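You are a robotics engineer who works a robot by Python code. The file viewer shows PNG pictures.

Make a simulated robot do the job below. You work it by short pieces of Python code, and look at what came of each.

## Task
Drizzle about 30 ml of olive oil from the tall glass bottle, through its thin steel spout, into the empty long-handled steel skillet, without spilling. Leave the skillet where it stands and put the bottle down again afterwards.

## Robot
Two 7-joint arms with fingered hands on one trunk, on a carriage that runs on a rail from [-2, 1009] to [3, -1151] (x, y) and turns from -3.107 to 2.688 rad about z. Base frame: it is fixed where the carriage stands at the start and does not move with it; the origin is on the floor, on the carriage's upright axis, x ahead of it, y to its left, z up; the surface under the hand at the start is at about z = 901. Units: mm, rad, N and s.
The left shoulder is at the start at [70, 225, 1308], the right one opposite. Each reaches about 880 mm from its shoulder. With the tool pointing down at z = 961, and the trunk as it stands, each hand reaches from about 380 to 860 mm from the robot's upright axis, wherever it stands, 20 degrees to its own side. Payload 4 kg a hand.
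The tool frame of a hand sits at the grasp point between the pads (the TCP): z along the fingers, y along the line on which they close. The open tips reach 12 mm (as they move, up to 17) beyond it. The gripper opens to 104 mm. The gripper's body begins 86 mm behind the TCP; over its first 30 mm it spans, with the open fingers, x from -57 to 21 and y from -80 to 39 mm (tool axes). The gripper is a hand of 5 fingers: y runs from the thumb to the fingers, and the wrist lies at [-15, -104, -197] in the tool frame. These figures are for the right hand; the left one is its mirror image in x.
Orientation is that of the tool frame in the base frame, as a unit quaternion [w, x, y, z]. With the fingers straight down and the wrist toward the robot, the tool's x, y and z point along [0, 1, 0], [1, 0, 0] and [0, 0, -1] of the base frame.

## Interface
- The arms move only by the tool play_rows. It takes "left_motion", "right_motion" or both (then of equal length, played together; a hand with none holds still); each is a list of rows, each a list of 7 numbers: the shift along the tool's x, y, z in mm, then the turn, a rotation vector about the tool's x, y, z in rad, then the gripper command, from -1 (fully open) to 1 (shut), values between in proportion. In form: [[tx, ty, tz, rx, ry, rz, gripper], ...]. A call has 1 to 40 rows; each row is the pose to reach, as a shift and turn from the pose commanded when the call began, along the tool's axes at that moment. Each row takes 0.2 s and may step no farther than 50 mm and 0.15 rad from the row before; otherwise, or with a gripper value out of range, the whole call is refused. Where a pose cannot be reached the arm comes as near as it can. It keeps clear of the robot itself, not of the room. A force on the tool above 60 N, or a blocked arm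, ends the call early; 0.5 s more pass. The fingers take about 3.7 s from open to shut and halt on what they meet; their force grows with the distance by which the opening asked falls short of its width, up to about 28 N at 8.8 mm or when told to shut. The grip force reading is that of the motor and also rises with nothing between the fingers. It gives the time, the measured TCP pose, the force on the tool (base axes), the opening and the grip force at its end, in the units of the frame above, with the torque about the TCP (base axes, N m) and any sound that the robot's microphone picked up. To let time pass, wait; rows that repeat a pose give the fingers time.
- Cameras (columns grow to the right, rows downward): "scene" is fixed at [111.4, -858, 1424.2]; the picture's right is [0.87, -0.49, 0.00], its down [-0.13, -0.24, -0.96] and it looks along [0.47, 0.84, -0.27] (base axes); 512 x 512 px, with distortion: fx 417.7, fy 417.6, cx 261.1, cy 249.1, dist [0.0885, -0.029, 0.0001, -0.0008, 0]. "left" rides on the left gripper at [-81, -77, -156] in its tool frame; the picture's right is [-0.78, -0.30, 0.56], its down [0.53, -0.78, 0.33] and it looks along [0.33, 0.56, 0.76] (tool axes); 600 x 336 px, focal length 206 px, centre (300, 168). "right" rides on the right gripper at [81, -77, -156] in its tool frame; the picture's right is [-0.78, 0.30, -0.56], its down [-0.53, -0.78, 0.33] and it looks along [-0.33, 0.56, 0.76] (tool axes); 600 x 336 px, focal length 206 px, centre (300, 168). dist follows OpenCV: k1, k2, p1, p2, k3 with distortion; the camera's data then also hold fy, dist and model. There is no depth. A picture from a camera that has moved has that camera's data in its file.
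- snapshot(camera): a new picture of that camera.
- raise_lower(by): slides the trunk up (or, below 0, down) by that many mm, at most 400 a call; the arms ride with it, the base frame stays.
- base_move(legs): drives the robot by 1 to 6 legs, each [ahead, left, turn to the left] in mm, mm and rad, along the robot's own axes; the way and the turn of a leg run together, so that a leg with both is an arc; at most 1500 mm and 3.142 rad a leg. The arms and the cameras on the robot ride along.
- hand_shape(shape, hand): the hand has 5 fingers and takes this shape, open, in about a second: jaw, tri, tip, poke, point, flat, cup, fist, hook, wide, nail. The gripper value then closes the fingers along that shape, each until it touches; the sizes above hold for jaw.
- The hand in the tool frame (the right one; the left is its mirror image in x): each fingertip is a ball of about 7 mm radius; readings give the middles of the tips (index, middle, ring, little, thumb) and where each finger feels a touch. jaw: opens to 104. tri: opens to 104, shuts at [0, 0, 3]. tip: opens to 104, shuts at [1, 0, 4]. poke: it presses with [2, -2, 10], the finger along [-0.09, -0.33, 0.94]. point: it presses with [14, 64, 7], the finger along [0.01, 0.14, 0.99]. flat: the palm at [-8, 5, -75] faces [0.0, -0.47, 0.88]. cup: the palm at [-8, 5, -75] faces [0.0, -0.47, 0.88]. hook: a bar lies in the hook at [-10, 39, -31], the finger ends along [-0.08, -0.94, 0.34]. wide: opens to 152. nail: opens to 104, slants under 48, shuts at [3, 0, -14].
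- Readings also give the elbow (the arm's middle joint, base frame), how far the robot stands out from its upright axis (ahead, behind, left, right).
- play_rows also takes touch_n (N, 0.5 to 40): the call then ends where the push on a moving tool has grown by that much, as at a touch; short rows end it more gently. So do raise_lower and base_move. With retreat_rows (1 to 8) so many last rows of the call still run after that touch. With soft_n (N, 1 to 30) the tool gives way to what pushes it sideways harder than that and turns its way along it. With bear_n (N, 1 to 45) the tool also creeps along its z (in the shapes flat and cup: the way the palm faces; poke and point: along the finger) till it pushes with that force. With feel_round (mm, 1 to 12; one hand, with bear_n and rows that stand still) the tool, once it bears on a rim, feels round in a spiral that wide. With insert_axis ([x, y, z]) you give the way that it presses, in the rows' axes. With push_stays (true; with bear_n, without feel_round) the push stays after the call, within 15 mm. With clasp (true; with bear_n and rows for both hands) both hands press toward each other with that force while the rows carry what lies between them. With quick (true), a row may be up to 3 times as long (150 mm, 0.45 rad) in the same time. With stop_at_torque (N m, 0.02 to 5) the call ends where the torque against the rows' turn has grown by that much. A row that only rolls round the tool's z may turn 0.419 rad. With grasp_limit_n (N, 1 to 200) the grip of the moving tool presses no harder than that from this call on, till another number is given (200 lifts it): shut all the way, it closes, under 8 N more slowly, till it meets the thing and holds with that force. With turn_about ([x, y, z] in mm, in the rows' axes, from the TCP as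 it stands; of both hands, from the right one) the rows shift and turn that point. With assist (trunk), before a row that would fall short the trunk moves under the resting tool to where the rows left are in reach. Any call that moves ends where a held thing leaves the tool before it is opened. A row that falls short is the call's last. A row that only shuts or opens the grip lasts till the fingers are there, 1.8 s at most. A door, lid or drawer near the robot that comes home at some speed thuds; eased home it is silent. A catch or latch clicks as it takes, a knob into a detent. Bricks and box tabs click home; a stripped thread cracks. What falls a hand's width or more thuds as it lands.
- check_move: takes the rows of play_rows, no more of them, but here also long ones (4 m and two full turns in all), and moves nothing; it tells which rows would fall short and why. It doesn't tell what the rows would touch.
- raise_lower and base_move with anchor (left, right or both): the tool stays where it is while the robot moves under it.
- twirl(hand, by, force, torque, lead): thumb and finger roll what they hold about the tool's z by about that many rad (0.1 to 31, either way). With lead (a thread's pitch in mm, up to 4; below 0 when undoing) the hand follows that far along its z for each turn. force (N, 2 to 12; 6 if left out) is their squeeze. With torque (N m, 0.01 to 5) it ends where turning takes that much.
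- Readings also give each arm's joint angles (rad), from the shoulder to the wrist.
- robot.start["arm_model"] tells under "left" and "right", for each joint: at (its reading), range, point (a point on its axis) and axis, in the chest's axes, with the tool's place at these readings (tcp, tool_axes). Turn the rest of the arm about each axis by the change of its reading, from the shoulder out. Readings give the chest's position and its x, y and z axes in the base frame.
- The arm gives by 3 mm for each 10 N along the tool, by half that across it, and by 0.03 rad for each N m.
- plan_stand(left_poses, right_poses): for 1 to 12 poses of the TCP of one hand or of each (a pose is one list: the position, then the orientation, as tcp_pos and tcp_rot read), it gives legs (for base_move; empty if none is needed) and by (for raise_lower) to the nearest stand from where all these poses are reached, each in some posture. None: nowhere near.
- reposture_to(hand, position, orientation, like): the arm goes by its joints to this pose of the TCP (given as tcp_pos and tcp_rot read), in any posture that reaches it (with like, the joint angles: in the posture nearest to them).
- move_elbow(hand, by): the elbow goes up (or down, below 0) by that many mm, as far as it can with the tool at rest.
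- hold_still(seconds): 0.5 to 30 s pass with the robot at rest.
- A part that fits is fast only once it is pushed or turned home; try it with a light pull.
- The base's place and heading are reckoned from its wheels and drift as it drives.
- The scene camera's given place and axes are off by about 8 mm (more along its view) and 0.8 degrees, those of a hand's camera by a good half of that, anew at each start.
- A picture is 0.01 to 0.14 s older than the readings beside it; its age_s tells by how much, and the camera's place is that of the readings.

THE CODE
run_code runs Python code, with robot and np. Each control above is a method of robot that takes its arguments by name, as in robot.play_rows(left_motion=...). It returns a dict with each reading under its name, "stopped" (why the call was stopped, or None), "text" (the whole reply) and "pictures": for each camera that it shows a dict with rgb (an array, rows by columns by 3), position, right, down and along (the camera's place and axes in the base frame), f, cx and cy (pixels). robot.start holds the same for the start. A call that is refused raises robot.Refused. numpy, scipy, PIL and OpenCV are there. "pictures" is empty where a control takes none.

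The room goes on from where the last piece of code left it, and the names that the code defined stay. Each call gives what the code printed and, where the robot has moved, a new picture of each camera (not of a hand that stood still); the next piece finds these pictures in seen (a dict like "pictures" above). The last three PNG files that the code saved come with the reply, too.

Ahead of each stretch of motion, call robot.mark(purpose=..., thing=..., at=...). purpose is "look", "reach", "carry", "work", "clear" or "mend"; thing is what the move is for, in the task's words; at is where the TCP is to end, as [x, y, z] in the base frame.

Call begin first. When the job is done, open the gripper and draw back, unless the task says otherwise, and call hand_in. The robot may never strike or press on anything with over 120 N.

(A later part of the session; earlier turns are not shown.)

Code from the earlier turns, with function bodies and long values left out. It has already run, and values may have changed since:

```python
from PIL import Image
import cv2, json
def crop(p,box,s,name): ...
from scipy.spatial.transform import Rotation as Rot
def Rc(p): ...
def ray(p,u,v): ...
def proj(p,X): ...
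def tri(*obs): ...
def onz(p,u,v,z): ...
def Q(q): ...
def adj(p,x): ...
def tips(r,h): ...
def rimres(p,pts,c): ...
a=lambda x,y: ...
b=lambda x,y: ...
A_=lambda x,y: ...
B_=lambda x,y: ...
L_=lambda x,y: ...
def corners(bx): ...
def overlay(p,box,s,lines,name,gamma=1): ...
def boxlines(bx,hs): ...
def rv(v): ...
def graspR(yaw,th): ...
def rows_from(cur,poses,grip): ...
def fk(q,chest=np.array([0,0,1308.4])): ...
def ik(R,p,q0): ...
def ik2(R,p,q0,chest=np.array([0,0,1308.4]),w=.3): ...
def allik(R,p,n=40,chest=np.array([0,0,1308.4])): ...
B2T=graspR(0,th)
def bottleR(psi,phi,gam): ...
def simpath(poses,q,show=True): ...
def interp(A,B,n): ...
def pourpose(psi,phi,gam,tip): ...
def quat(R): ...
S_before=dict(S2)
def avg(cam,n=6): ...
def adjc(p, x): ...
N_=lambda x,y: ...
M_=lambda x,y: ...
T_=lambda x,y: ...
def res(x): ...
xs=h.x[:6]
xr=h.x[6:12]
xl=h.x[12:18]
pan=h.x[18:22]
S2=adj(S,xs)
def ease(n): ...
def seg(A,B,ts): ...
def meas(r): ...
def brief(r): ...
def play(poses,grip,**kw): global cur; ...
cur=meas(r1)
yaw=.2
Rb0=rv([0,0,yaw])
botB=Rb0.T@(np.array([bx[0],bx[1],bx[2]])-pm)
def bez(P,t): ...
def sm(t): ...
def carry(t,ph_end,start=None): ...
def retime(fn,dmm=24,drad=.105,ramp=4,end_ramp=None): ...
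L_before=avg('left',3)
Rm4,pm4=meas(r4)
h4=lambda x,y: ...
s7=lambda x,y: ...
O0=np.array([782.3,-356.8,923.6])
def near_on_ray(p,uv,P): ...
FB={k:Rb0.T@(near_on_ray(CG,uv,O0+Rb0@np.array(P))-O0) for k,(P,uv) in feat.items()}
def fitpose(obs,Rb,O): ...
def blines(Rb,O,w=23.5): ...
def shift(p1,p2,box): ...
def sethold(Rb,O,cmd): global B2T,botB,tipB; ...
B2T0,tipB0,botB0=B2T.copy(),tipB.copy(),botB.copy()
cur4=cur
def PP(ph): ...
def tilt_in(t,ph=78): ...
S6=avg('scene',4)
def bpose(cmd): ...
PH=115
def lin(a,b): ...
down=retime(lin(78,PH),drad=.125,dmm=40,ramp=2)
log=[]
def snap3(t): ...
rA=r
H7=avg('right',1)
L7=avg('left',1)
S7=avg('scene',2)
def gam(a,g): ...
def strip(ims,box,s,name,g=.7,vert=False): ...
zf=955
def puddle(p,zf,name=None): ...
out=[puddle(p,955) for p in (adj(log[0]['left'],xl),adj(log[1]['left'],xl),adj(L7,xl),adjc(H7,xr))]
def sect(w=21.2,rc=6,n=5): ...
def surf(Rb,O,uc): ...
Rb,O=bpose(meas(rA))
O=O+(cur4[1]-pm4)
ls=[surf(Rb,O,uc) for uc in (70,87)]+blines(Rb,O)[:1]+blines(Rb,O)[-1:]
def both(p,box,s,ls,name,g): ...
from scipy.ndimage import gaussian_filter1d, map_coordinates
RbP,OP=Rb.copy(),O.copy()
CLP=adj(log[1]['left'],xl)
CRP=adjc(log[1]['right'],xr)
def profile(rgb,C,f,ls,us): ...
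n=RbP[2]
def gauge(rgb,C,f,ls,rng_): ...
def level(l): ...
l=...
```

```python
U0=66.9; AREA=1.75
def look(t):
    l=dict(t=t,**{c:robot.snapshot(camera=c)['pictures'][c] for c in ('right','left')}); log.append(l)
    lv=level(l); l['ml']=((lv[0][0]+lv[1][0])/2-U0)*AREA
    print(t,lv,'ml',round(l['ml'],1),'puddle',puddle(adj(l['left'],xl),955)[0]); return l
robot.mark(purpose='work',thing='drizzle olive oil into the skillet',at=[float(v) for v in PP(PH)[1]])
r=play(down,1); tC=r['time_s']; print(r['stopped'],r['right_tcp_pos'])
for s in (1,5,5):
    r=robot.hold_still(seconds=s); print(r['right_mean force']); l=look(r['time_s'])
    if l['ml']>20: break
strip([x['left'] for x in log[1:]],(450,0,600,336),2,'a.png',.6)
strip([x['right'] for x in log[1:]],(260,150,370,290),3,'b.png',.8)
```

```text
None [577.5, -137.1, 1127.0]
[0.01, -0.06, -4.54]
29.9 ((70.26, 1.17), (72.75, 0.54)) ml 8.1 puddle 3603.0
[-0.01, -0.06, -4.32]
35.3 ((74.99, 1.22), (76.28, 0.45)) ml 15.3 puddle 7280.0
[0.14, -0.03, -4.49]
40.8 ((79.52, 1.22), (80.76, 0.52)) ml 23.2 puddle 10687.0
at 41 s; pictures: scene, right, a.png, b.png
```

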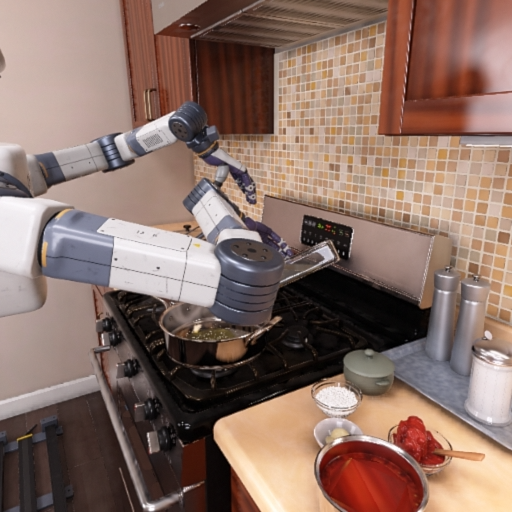

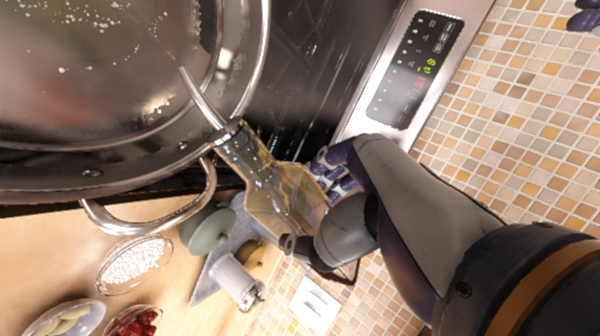

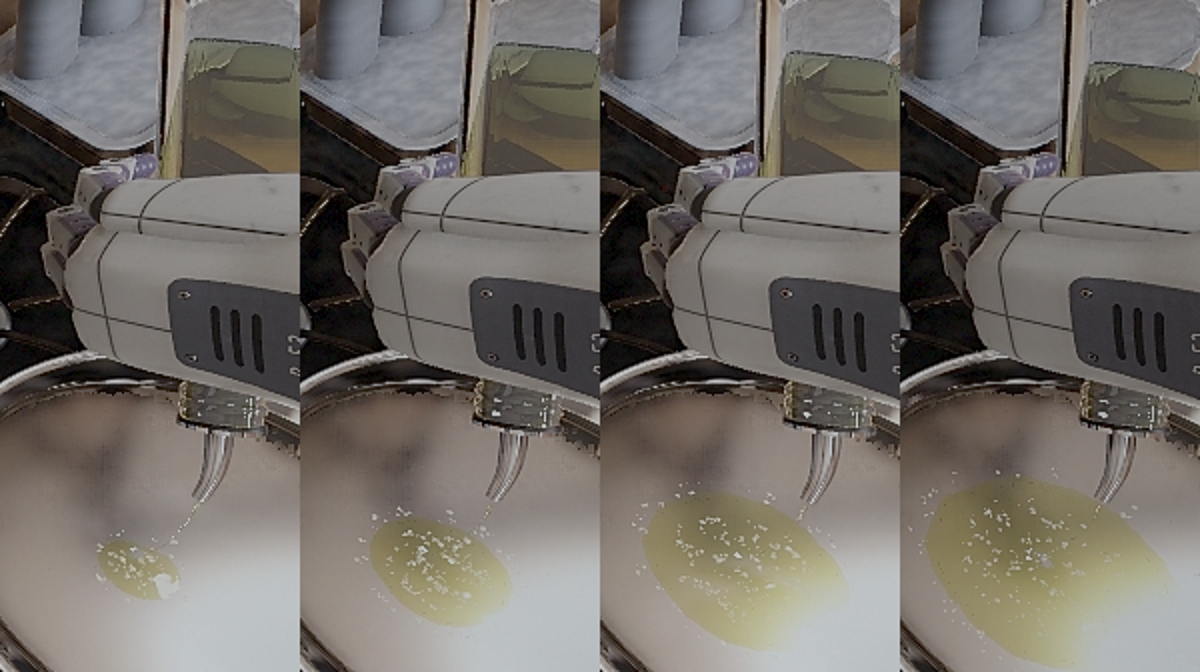

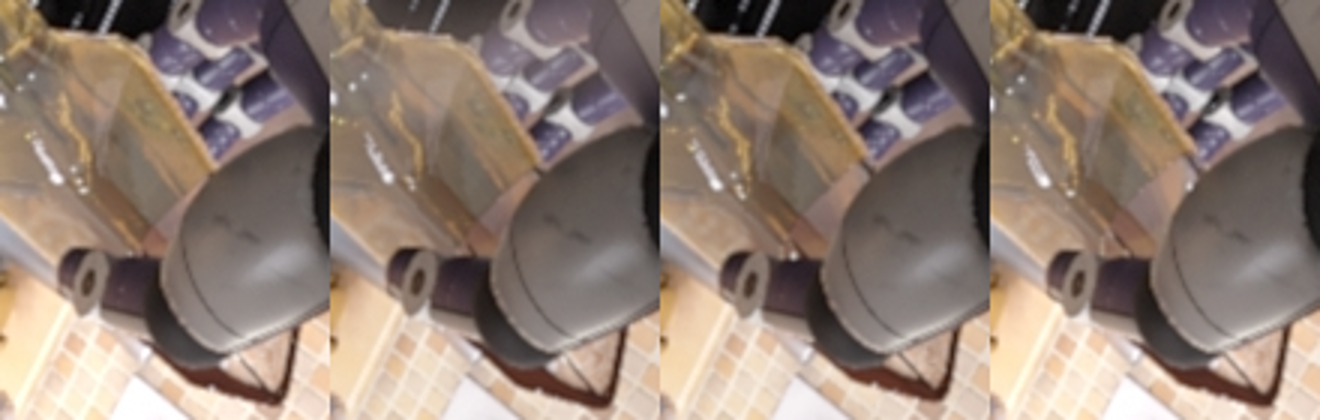

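```python
def back(t):
    k=.5
    return PP(PH+(78-PH)*t/k) if t<k else tilt_in(1-(t-k)/(1-k))
pb=retime(back,drad=.125,dmm=40,ramp=2,end_ramp=4); rows_b=rows_from(cur,pb,1)
r=robot.hold_still(seconds=.5); t=r['time_s']; print(t)
if t<44.6:
    l=look(t); rem=(28.9-l['ml'])/1.35-.3; print('rem',rem)
    if rem>.3: r=robot.hold_still(seconds=float(np.clip(rem,.5,4))); print(r['time_s'])
r=play(pb,1); brief(r); r8=r
H8=avg('right',1); S8=avg('scene',1)
overlay(H8,(130,50,390,300),4,[],'a.png',.7)
overlay(S8,(210,220,360,350),7,[],'b.png',.7)
print('puddle',puddle(adjc(H8,xr),955)[0])
```

```text
44.4
44.4 ((82.03, 1.13), (83.03, 0.45)) ml 27.4 puddle 12769.0
rem 0.846296296296301
45.6
time_s: 49.0
right_tcp_pos: [558.7, -172.1, 1109.4]
right_tcp_rot: [-0.043, 0.39, 0.92, 0.02]
right_wrist_force: [1.0, -0.2, -4.2]
right_wrist_torque: [0.13, 0.12, 0.02]
right_gripper_width: 36.2
right_finger_force: 28.4
right_shape: jaw
right_fingertips: [[5.3, 26.6, 3.8], [-9.6, 26.9, 3.2], [-27.7, 26.6, 1.2], [-41.3, 23.4, -12.2], [-0.9, -30.9, 2.7]]
right_touch: [[5.6, 23.0, 3.9], [-11.0, 22.6, 3.3], [-27.4, 20.6, 1.3], -, [-1.3, -26.6, 3.3]]
right_joint angles: [1.002, 0.824, -0.799, 1.812, 1.332, -1.312, 0.045]
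right_elbow: [281.6, -461.4, 1188.1]
right joints allow a turn about the tool's z of: [2.967, -2.793]
chest position: [1.1, -0.5, 1306.7]
puddle 14630.5
at 49 s; pictures: scene, right, a.png, b.png
```

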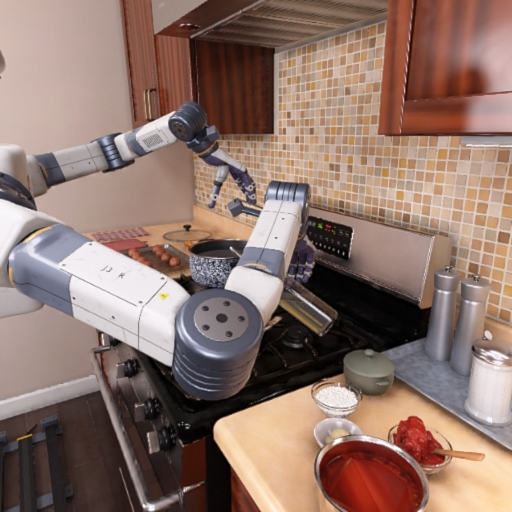

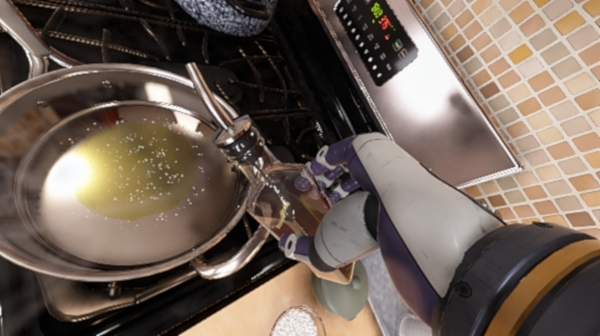

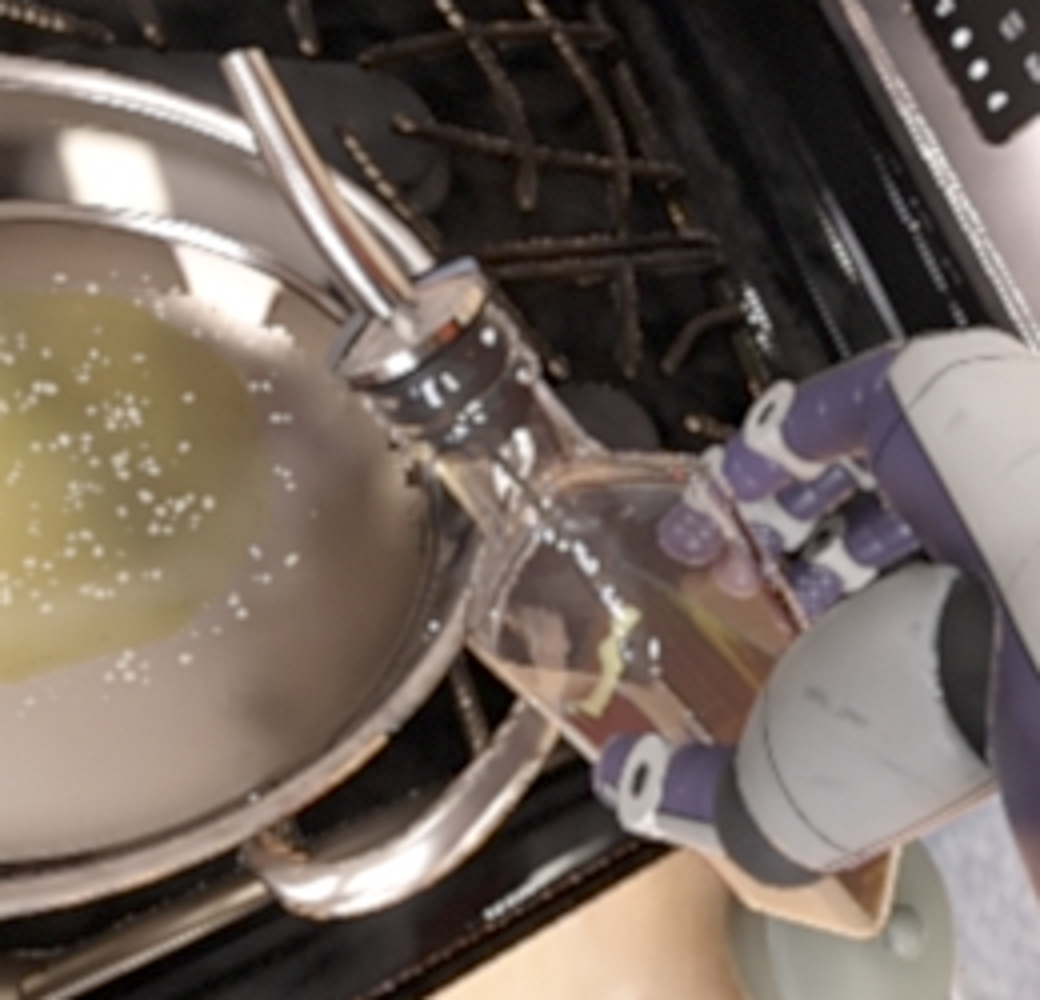

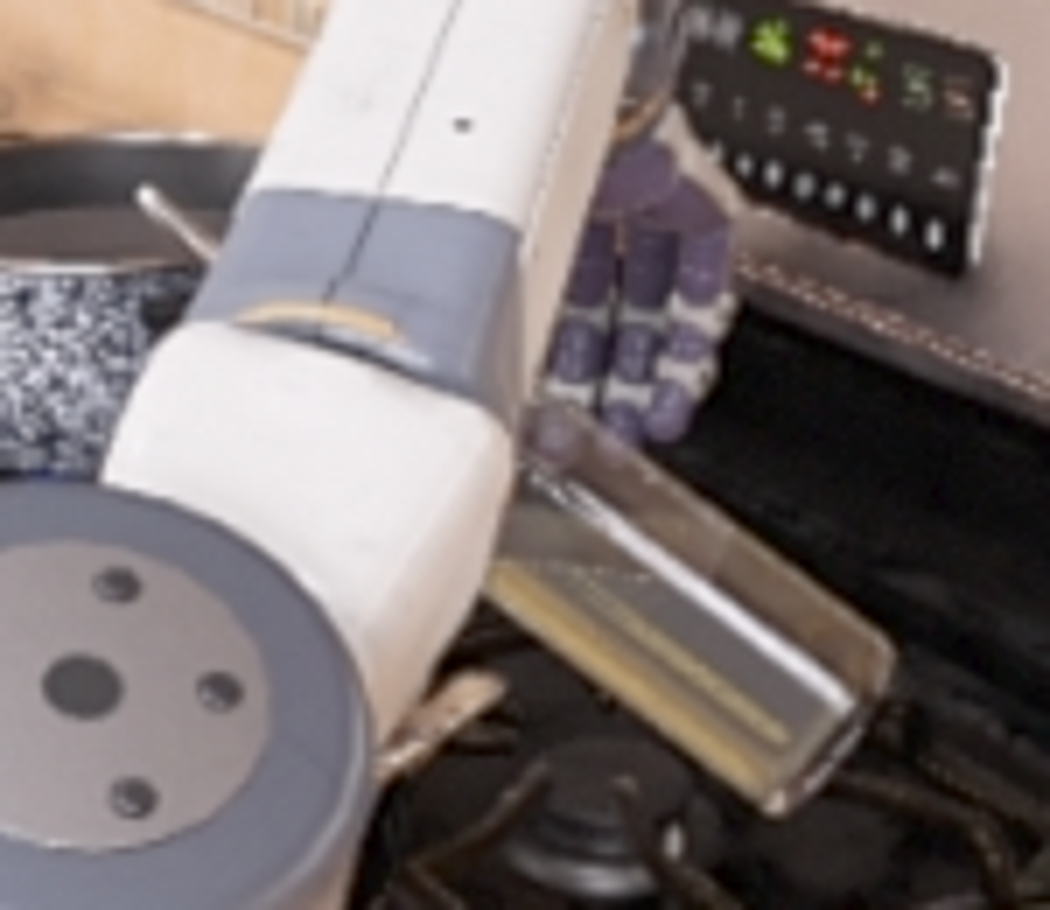

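```python
C8=adjc(H8,xr)
obs=[(C8,FB['tip'],h4(242,54),.7),(C8,FB['root'],h4(404,326),1),(C8,FB['fl0'],h4(872,938),1),(C8,FB['shL'],h4(467,638),2),(C8,FB['shR'],h4(708,458),2),(S2,FB['tip'],s7(145,192),1),(S2,[22,22,-3],s7(778,815),1.5),(S2,[-22,-22,-3],s7(895,648),1.5)]
Rb8,O8=fitpose(obs,*bpose(cur))
Rm8,pm8=meas(r8); sethold(Rb8,O8,(Rm8,pm8)); print(botB,np.degrees(Rot.from_matrix(B2T@B2T0.T).as_rotvec()))
Oplace=np.array([784,-357,923.6])
above=(Rb0@B2T,Oplace+[0,0,22]-Rb0@botB); print(above)
Rbc=cur[0]@B2T.T; u=Rbc[:,2]; psi1=np.arctan2(u[1],u[0])-np.pi/2; ph1=np.arccos(u[2]); gam1=Rot.from_matrix(bottleR(psi1,ph1,0).T@Rbc).as_rotvec()[2]
c8=cur
def ret(s):
    t=1-s
    p=bez([above[1],above[1]+[0,0,85],above[1]+[-10,0,150],c8[1]+[50,-50,42],c8[1]],t)
    tot=yaw+(psi1+gam1-yaw)*sm((t-.2)/.8); ph=ph1*np.clip((t-.4)/.6,0,1)**1.4
    return bottleR(psi1,ph,tot-psi1)@B2T,p
path=retime(ret,dmm=28,drad=.115)
q=np.array(r8['right_joint angles'])
for R,p in path[1::2]+path[-1:]:
    q,e=ik(R,p,q); Rb,O=bpose((R,p)); print(p.round(),'bot',O.round(),'tilt',round(np.degrees(np.arccos(np.clip(Rb[2,2],-1,1)))),q.round(2),round(e))
c=robot.check_move(right_motion=rows_from(cur,path+[(above[0],above[1]-[0,0,28])],1))['text']; print(len(path),c)
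if c.startswith('every row'):
    robot.mark(purpose='carry',thing='bottle of olive oil back to its place on the tray',at=[float(v) for v in above[1]-[0,0,22]])
    r=play(path,1); brief(r); r9=r
```

```text
shift(f,l,u) [1.268 0.383 0.411] rot deg [-0.64  -2.406 -0.807] res [-0.3  0.1  0.8 -0.4  0.2  0.  -0.2 -0.4 -0.5  1.   0.2  0.1 -0.1 -0.2 -0.8 -0.1]
[   3.334    2.225 -119.555] [-2.097  8.343 -1.179]
(array([[ 0.461,  0.181,  0.869],
       [ 0.119, -0.983,  0.142],
       [ 0.88 ,  0.038, -0.474]]), array([ 781.175, -359.843, 1065.155]))
[ 565. -177. 1112.] bot [ 626. -250. 1039.] tilt 54 [ 1.    0.82 -0.79  1.76  1.38 -1.31  0.01] 0
[ 580. -191. 1123.] bot [ 635. -256. 1038.] tilt 47 [ 0.99  0.82 -0.72  1.65  1.5  -1.3  -0.04] 0
[ 601. -210. 1134.] bot [ 647. -265. 1038.] tilt 38 [ 0.94  0.83 -0.64  1.55  1.6  -1.24 -0.06] 0
[ 621. -228. 1144.] bot [ 659. -273. 1040.] tilt 32 [ 0.89  0.84 -0.57  1.5   1.66 -1.15 -0.02] 0
[ 639. -244. 1151.] bot [ 672. -282. 1042.] tilt 26 [ 0.83  0.86 -0.51  1.48  1.67 -1.03  0.06] 0
[ 657. -260. 1158.] bot [ 683. -289. 1044.] tilt 21 [ 0.77  0.88 -0.47  1.5   1.64 -0.89  0.21] 0
[ 675. -275. 1162.] bot [ 695. -297. 1046.] tilt 16 [ 0.72  0.9  -0.45  1.53  1.53 -0.75  0.43] 0
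[ 691. -289. 1165.] bot [ 707. -304. 1048.] tilt 12 [ 0.67  0.88 -0.42  1.58  1.28 -0.67  0.76] 0
[ 707. -302. 1167.] bot [ 718. -311. 1048.] tilt 8 [ 0.62  0.8  -0.32  1.62  0.93 -0.71  1.1 ] 0
[ 722. -315. 1167.] bot [ 729. -318. 1047.] tilt 4 [ 0.6   0.69 -0.24  1.65  0.6  -0.82  1.36] 0
[ 737. -327. 1164.] bot [ 740. -325. 1044.] tilt 1 [ 0.61  0.57 -0.21  1.65  0.31 -0.96  1.57] 0
[ 752. -339. 1157.] bot [ 754. -336. 1038.] tilt 0 [ 0.65  0.46 -0.21  1.6   0.02 -1.06  1.74] 0
[ 768. -351. 1141.] bot [ 771. -348. 1021.] tilt 0 [ 0.68  0.36 -0.23  1.5  -0.25 -1.12  1.91] 0
[ 780. -359. 1096.] bot [ 783. -357.  977.] tilt 0 [ 0.66  0.33 -0.24  1.38 -0.35 -1.03  2.01] 0
[ 781. -360. 1069.] bot [ 784. -357.  949.] tilt 0 [ 0.64  0.32 -0.25  1.34 -0.39 -0.97  2.06] 0
[ 781. -360. 1065.] bot [ 784. -357.  946.] tilt 0 [ 0.63  0.32 -0.25  1.33 -0.39 -0.97  2.06] 0
31 every row is in reach
right fingertips at the last pose, as now bent (base frame): [[791.0, -385.0, 1042.0], [783.0, -387.0, 1028.0], [772.0, -389.0, 1013.0], [754.0, -389.0, 1007.0], [776.0, -329.0, 1034.0]]
time_s: 56.0
right_tcp_pos: [780.6, -360.9, 1064.7]
right_tcp_rot: [-0.03, 0.854, 0.086, 0.512]
right_wrist_force: [-0.4, 0.3, -4.1]
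right_wrist_torque: [0.02, -0.02, -0.03]
right_gripper_width: 36.3
right_finger_force: 28.4
right_shape: jaw
right_fingertips: [[5.3, 26.6, 3.8], [-11.1, 27.3, 3.0], [-26.6, 25.9, 0.0], [-41.3, 23.4, -12.2], [1.0, -31.3, 3.4]]
right_touch: [[5.2, 24.0, 3.7], [-10.4, 21.9, 2.9], [-27.2, 20.2, -0.2], -, [0.1, -25.6, 3.5]]
right_joint angles: [0.654, 0.403, -0.368, 1.34, -0.339, -1.004, 2.161]
right_elbow: [276.8, -352.6, 1069.9]
right joints allow a turn about the tool's z of: [2.967, -1.047]
chest position: [1.4, -2.0, 1306.2]
at 56 s; pictures: scene, right
```

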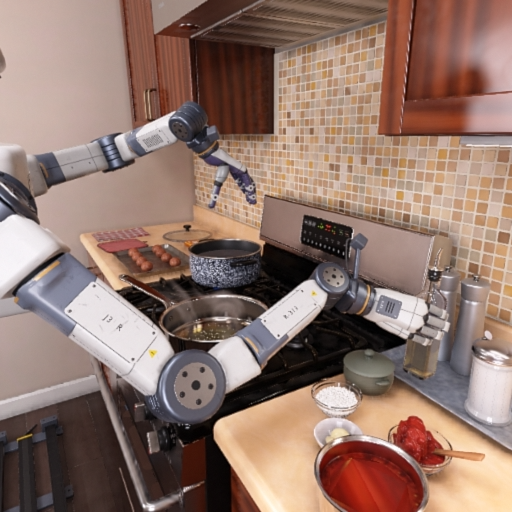

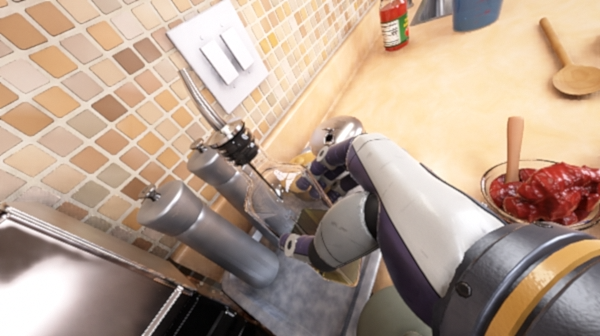

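```python
H9=adjc(seen['right'],xr); S9=adj(seen['scene'],xs); L9=adj(avg('left',1),xl)
Rb,O=bpose(meas(r9))
overlay(H9,(130,50,390,300),4,[],'a.png',.8)
strip([S_before,S9],(390,240,470,400),6,'b.png',.9)
strip([L_before,L9],(480,0,600,80),7,'c.png',.6,True)
print(proj(S9,[O+Rb@FB['tip'],O+Rb@FB['root'],O+Rb@[-22,-22,0],O+Rb@[-22,22,0]]))
print(proj(S9,[O0+Rb0@FB['tip'],O0+Rb0@FB['root'],O0+Rb0@[-22,-22,0],O0+Rb0@[-22,22,0]]))
```

```text
[[437.975 249.109]
 [432.957 268.492]
 [428.089 377.452]
 [407.319 368.106]]
[[435.712 259.934]
 [430.82  278.967]
 [426.336 386.985]
 [405.723 377.367]]
at 56 s; pictures: a.png, b.png, c.png
```

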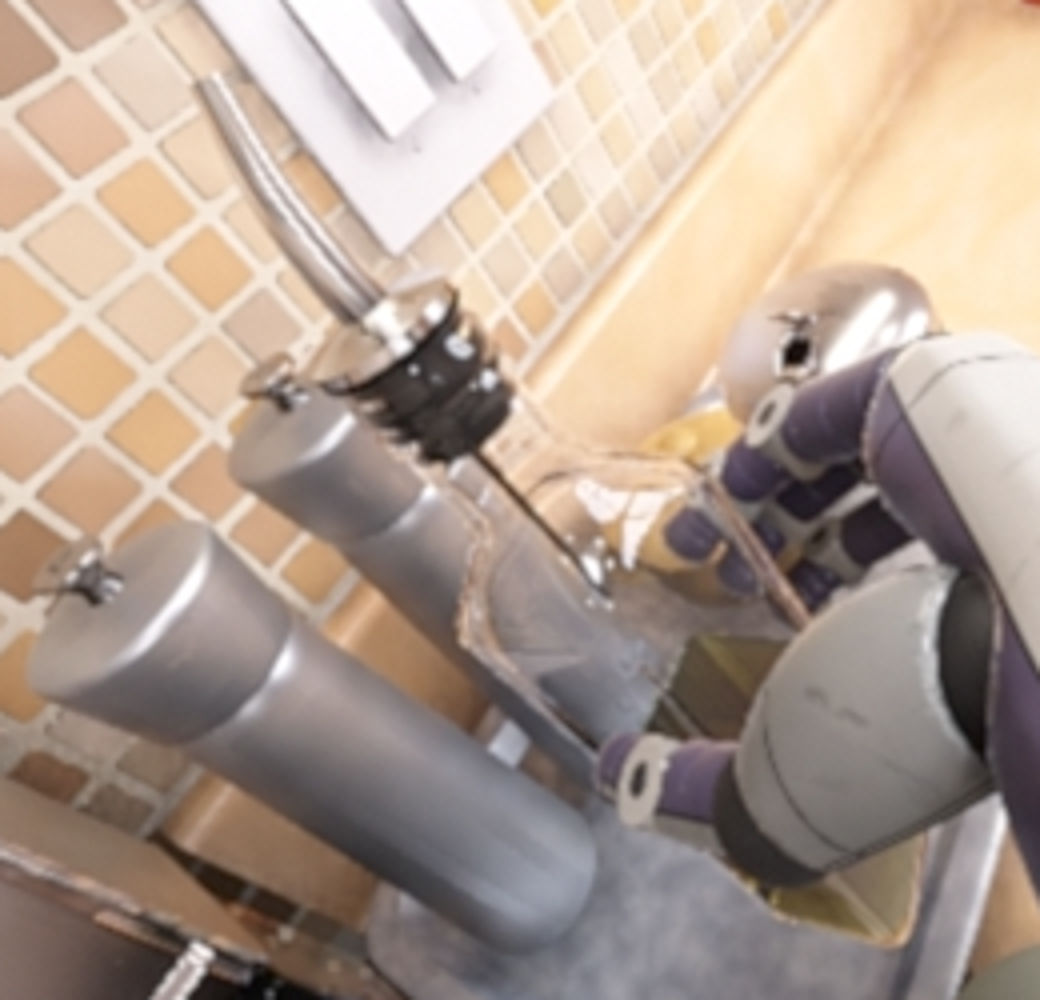

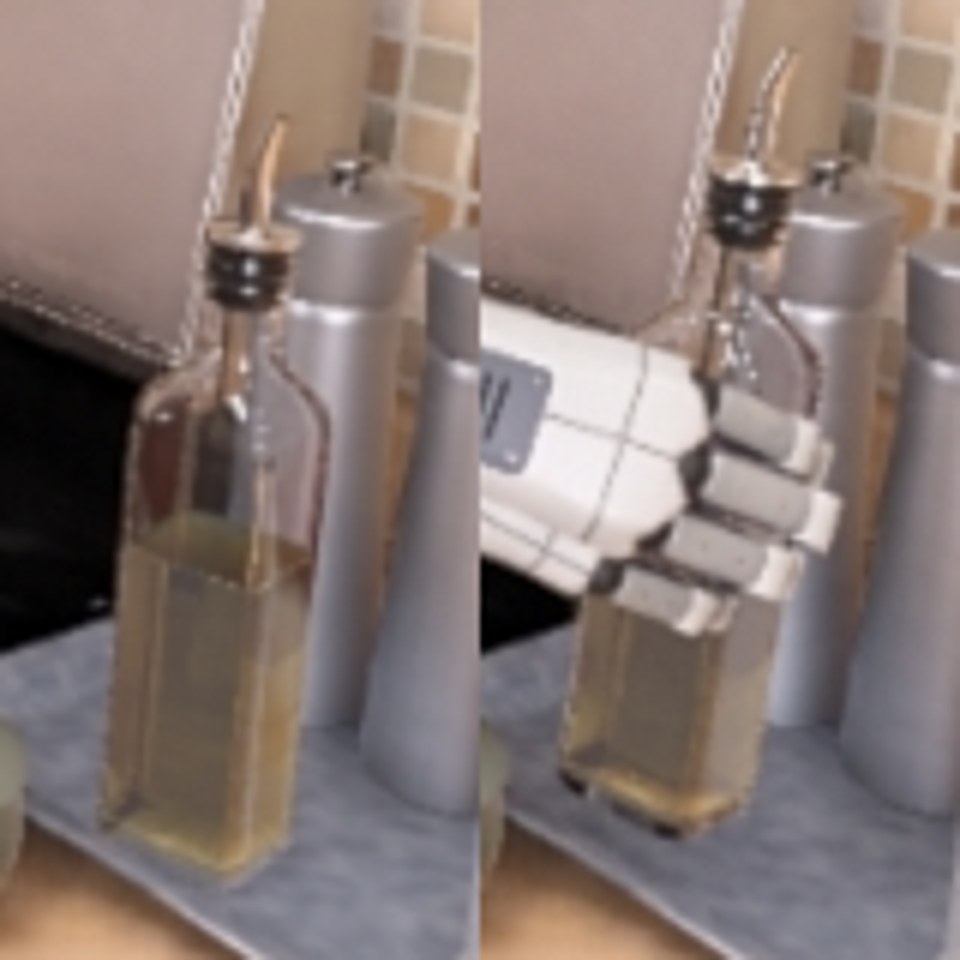

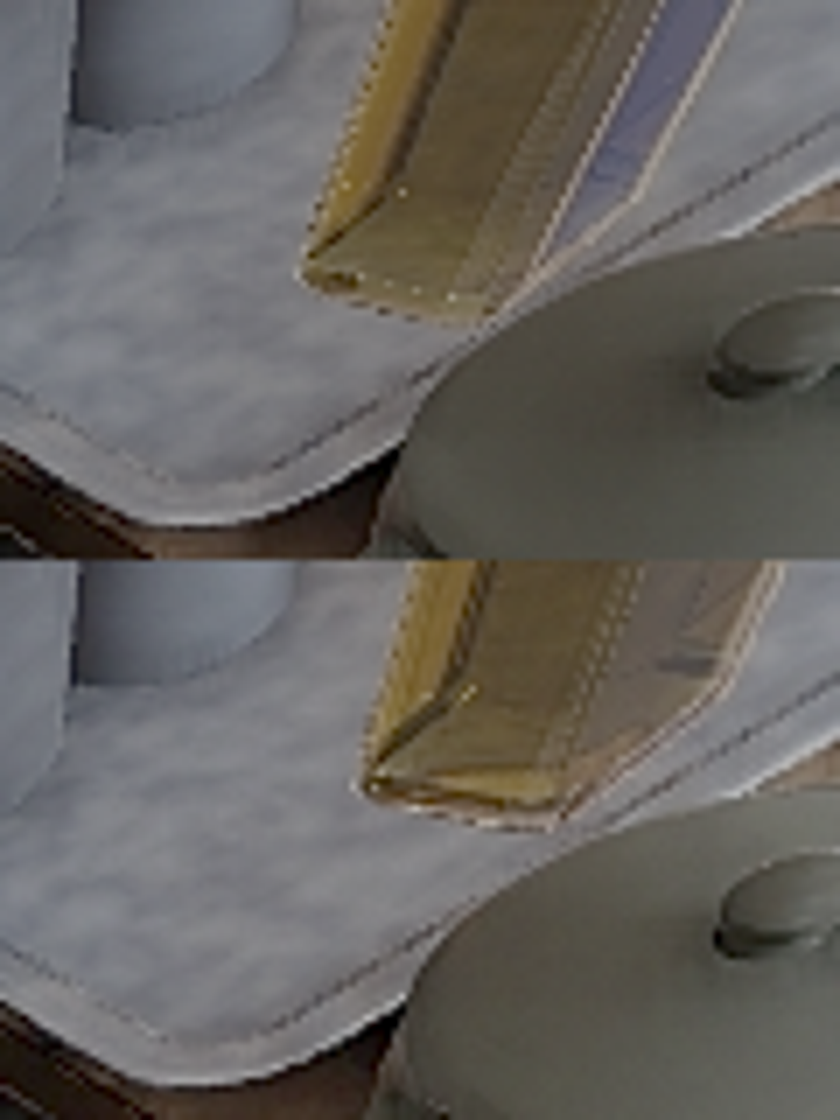

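```python
s6=lambda x,y:(390+(x%480)/6-.5,240+y/6-.5); l7=lambda x,y:(480+x/7-.5,(y%560)/7-.5)
LB=adj(L_before,xl)
def fb(p,uv,P): return Rb0.T@(near_on_ray(p,uv,np.array([783,-357.4,923.6])+Rb0@np.array(P))-[783,-357.4,923.6])
obs=[(H9,FB['tip'],h4(208,80),1),(H9,FB['root'],h4(388,325),1.5),(H9,FB['fl0'],h4(900,945),1.5),
 (S9,fb(S2,s6(280,117),FB['tip']),s6(792,50),.7),(S9,fb(S2,s6(248,272),[0,0,204]),s6(750,212),.5),(S9,fb(S2,s6(228,887),[-22,-22,0]),s6(682,838),.7),(S9,fb(S2,s6(98,826),[-22,22,0]),s6(556,776),.7),(S9,fb(S2,s6(290,842),[22,-22,0]),s6(750,802),1),
 (L9,fb(LB,l7(298,277),[22,22,0]),l7(356,792),.8),(L9,fb(LB,l7(490,322),[-22,22,0]),l7(552,828),.8),(L9,fb(LB,l7(640,200),[-22,-22,0]),l7(726,695),.8)]
Rb9,O9=fitpose(obs,*bpose(meas(r9))); print(O9,np.degrees(Rot.from_matrix(Rb9).as_rotvec()))
sethold(Rb9,O9,cur)
Oplace=np.array([786,-357,923.6])
def at(dz): return (Rb0@B2T,Oplace+[0,0,dz]-Rb0@botB)
print(cur[1],at(0)[1])
if np.degrees(np.arccos(Rb9[2,2]))<6 and abs(O9[2]-944)<6:
    path=seg(cur,at(8),[.2,.6,1])+[at(z) for z in (5,3,1,-.5,-2,-3.5,-5,-6)]
    r=play(path,1,touch_n=3.5); brief(r); r10=r
```

```text
shift(f,l,u) [-1.559  0.709 -1.074] rot deg [ 0.652  5.275 -3.03 ] res [ 0.6 -0.1 -0.9  0.2  0.6  0.6 -0.   0.3 -0.1 -0.9  0.9 -0.5  0.8 -0.9  0.8  0.7 -0.7 -0.1  0.6  0.4  0.5  1.4]
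[ 771.432 -358.025  944.554] [0.197 5.3   8.228]
[ 781.175 -359.843 1065.155] [ 784.697 -359.283 1044.58 ]
time_s: 58.7
right_tcp_pos: [783.2, -358.7, 1043.0]
right_tcp_rot: [-0.044, 0.827, 0.112, 0.549]
right_wrist_force: [-0.3, -0.3, -1.6]
right_wrist_torque: [-0.1, -0.02, -0.01]
right_gripper_width: 36.3
right_finger_force: 28.4
right_shape: jaw
right_fingertips: [[5.3, 26.6, 3.8], [-10.5, 26.8, 3.0], [-26.6, 25.9, 0.0], [-41.3, 23.4, -12.2], [1.0, -31.3, 3.4]]
right_touch: [[5.7, 22.3, 3.9], [-10.6, 22.9, 3.3], [-27.7, 20.5, -0.2], -, [0.0, -25.3, 2.6]]
right_joint angles: [0.597, 0.403, -0.351, 1.297, -0.414, -0.819, 2.255]
right_elbow: [263.0, -351.3, 1057.8]
right joints allow a turn about the tool's z of: [2.967, -1.047]
chest position: [1.0, -1.8, 1306.2]
stopped in row 11 (right hand): the force on the tool changed by as much as was asked; the commanded pose now lies on the row's line, as far along as the tool got
at 59 s; pictures: scene, right
```

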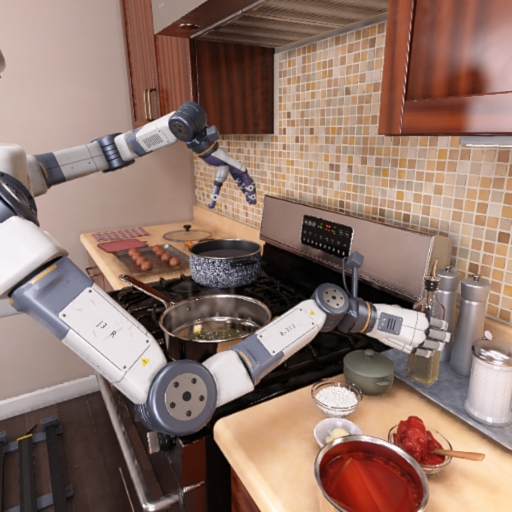

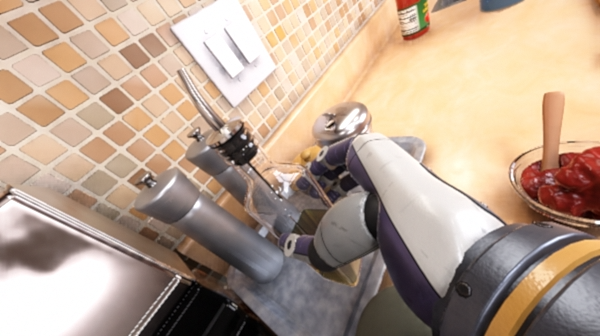

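```python
S10=seen['scene']; L10=avg('left',1)
strip([S_before,S10],(390,240,470,400),6,'b.png',.9)
strip([L_before,L10],(480,0,600,80),7,'c.png',.6,True)
```

```text
at 59 s; pictures: b.png, c.png
```

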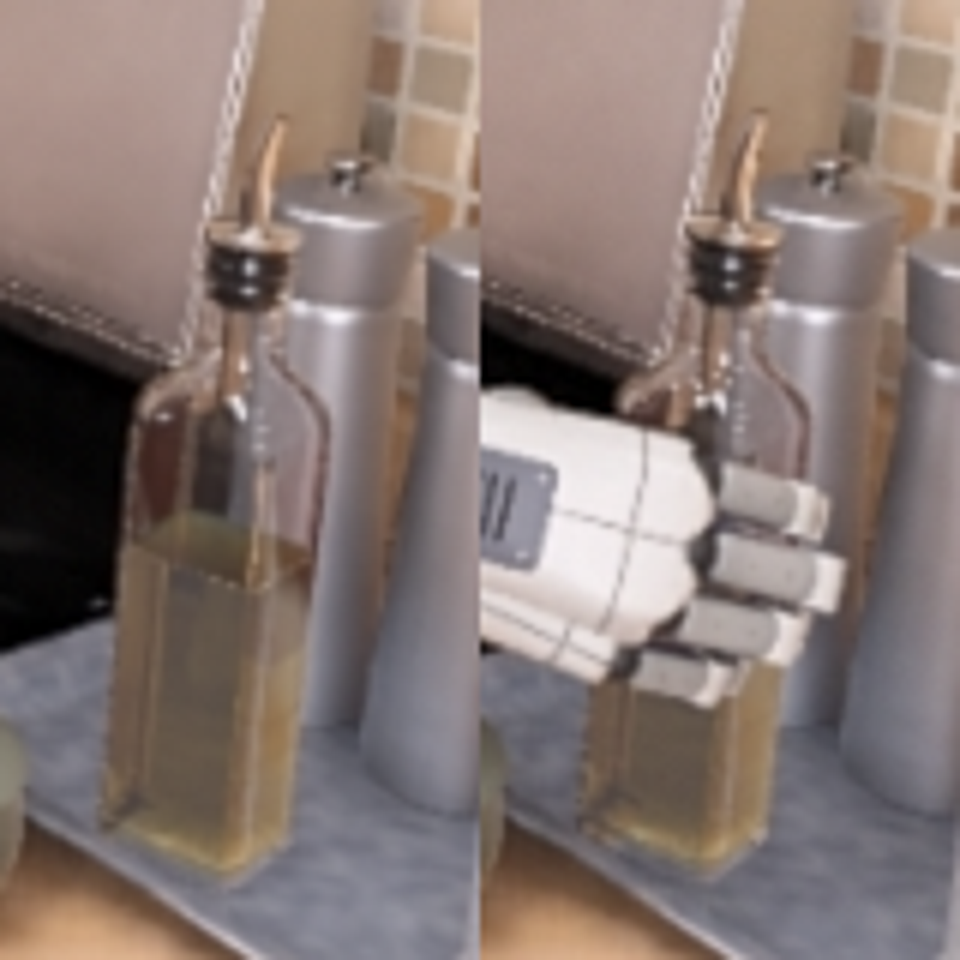

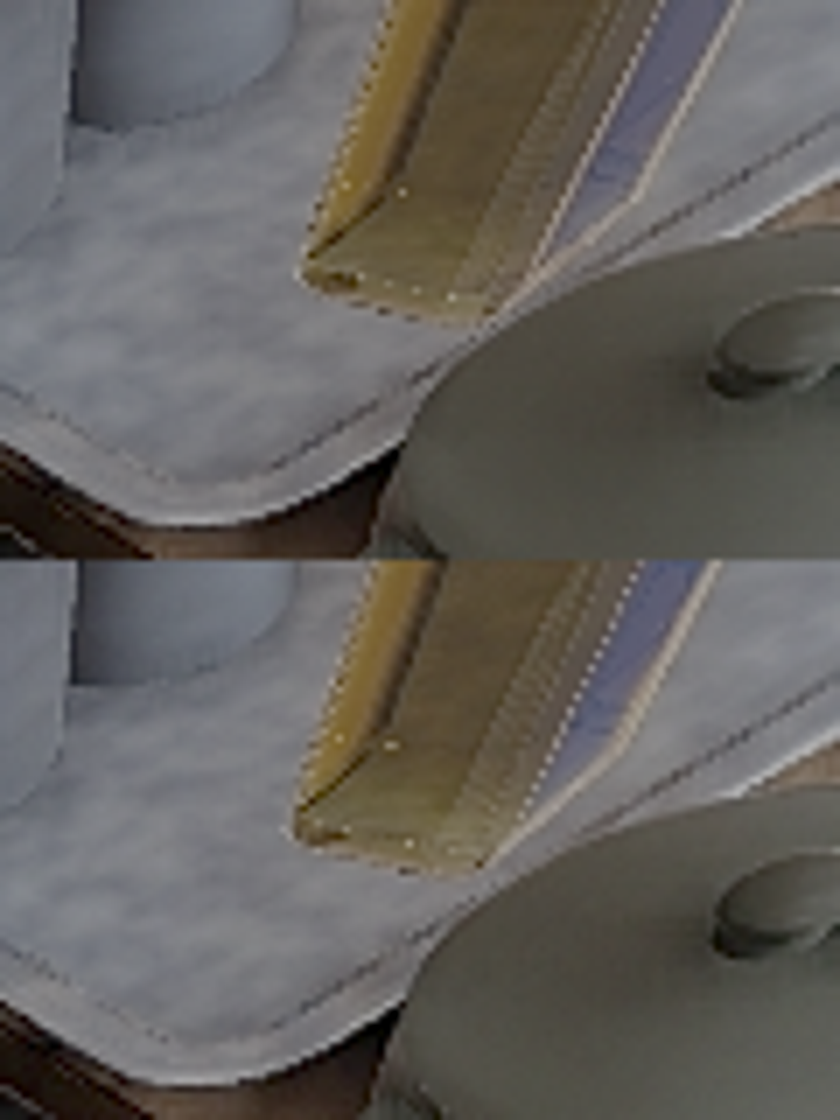

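```python
end=(cur[0],cur[1]-cur[0][:,2]*170+[0,0,25])
robot.mark(purpose='clear',thing='bottle of olive oil',at=[float(v) for v in end[1]])
r=play([cur],-.45); print(r['right_gripper_width'],r['right_fingertips'],r.get('right_touch'),r['stopped'])
if r['right_gripper_width']>62:
    r=play(seg(cur,end,ease(10)),[-.45,-.45,-.5,-.6,-.7,-.8,-.9,-1,-1,-1]); brief(r)
S11=avg('scene',2)
strip([S_before,S11],(400,310,455,395),10,'b.png',1.1)
```

```text
78.7 [[6.3, 45.1, 3.3], [-11.7, 44.7, 3.0], [-29.0, 46.5, -0.1], [-42.6, 46.4, -13.7], [0.1, -46.2, 2.4]] None None
time_s: 63.4
right_tcp_pos: [631.5, -392.5, 1133.6]
right_tcp_rot: [-0.045, 0.828, 0.113, 0.547]
right_wrist_force: [0.2, -0.4, -0.3]
right_wrist_torque: [0.0, -0.01, 0.01]
right_gripper_width: 102.0
right_finger_force: 0.1
right_shape: jaw
right_fingertips: [[5.8, 57.8, 2.5], [-10.3, 59.0, 4.9], [-27.8, 60.0, 0.6], [-42.9, 56.8, -19.3], [-0.5, -59.2, 2.8]]
right_joint angles: [0.251, 0.7, -0.147, 2.012, -0.134, -1.161, 2.142]
right_elbow: [153.1, -444.4, 1061.0]
right joints allow a turn about the tool's z of: [1.745, -5.934]
chest position: [-0.3, -0.2, 1307.7]
at 63 s; pictures: scene, right, b.png
```

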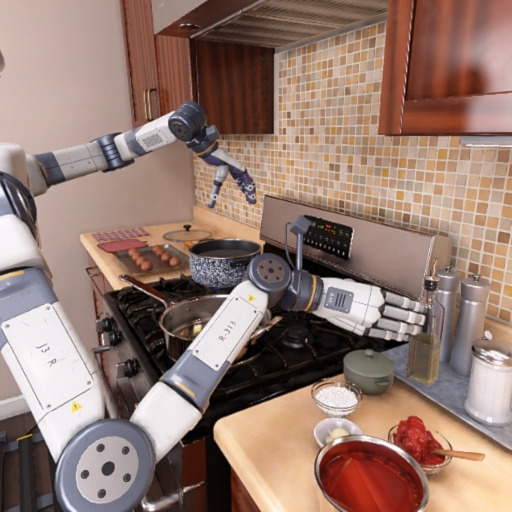

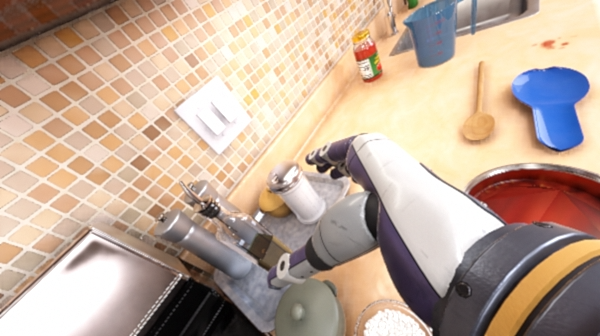

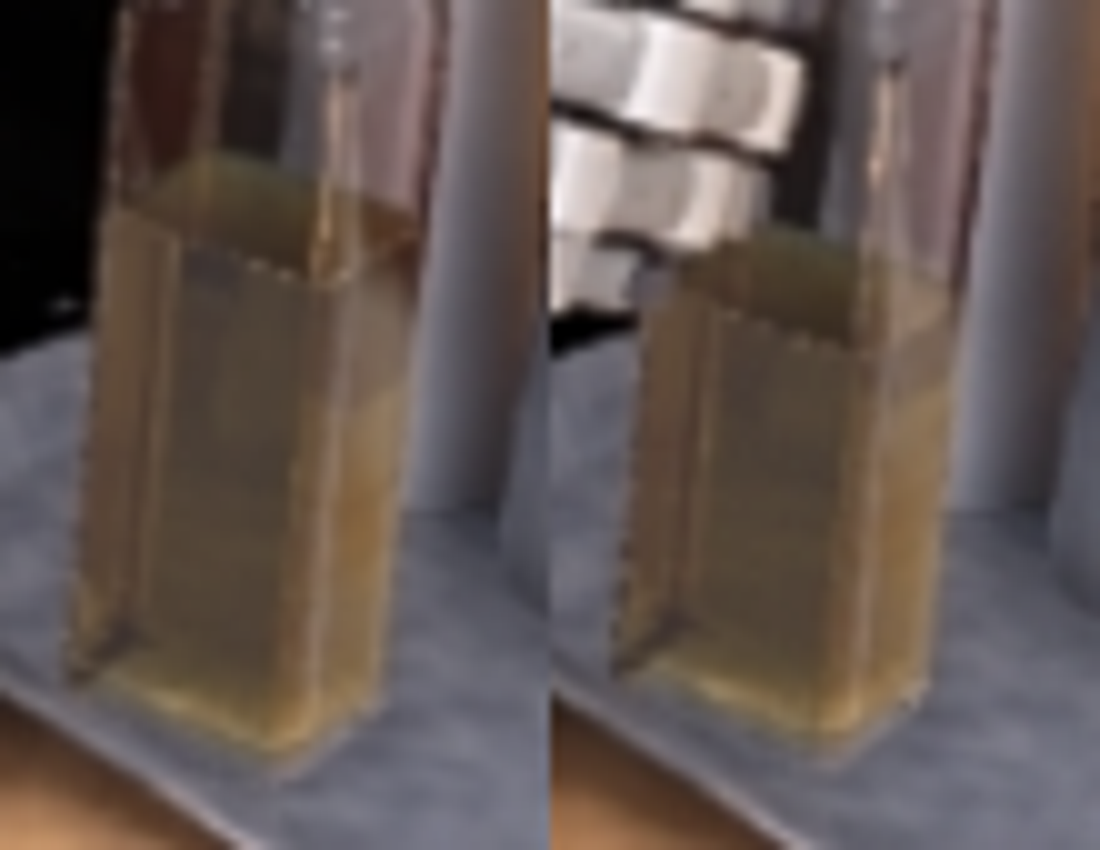

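```python
L11=avg('left',1)
strip([L_before,L11],(330,0,600,336),2,'a.png',.6)
```

```text
at 63 s; pictures: a.png
```

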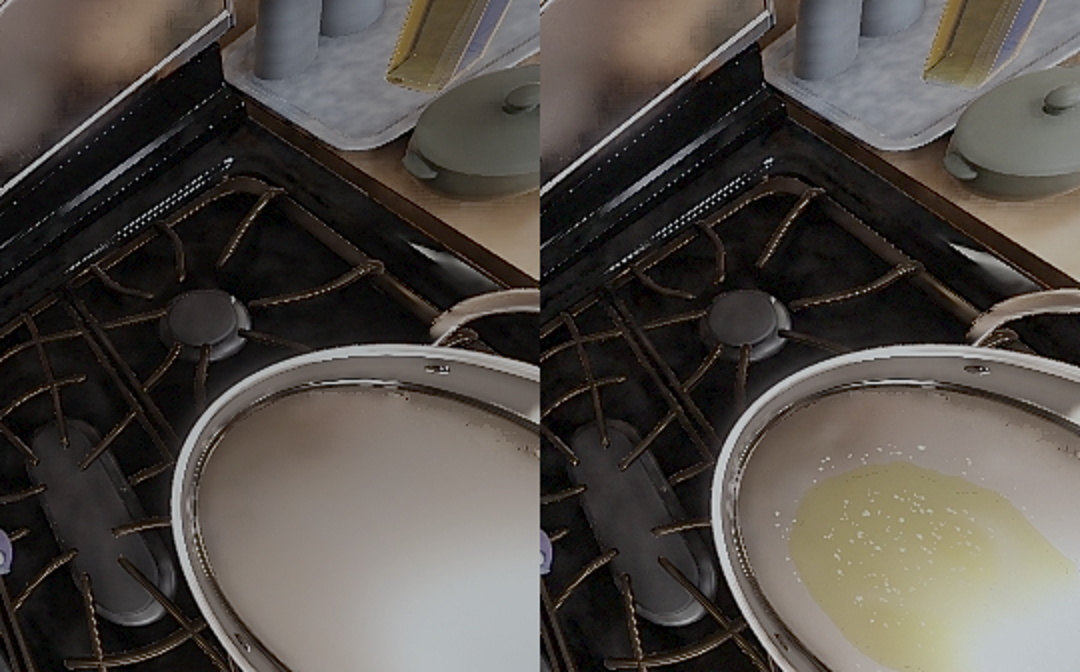

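Request:
hand_in()

```text
Handed in.
```

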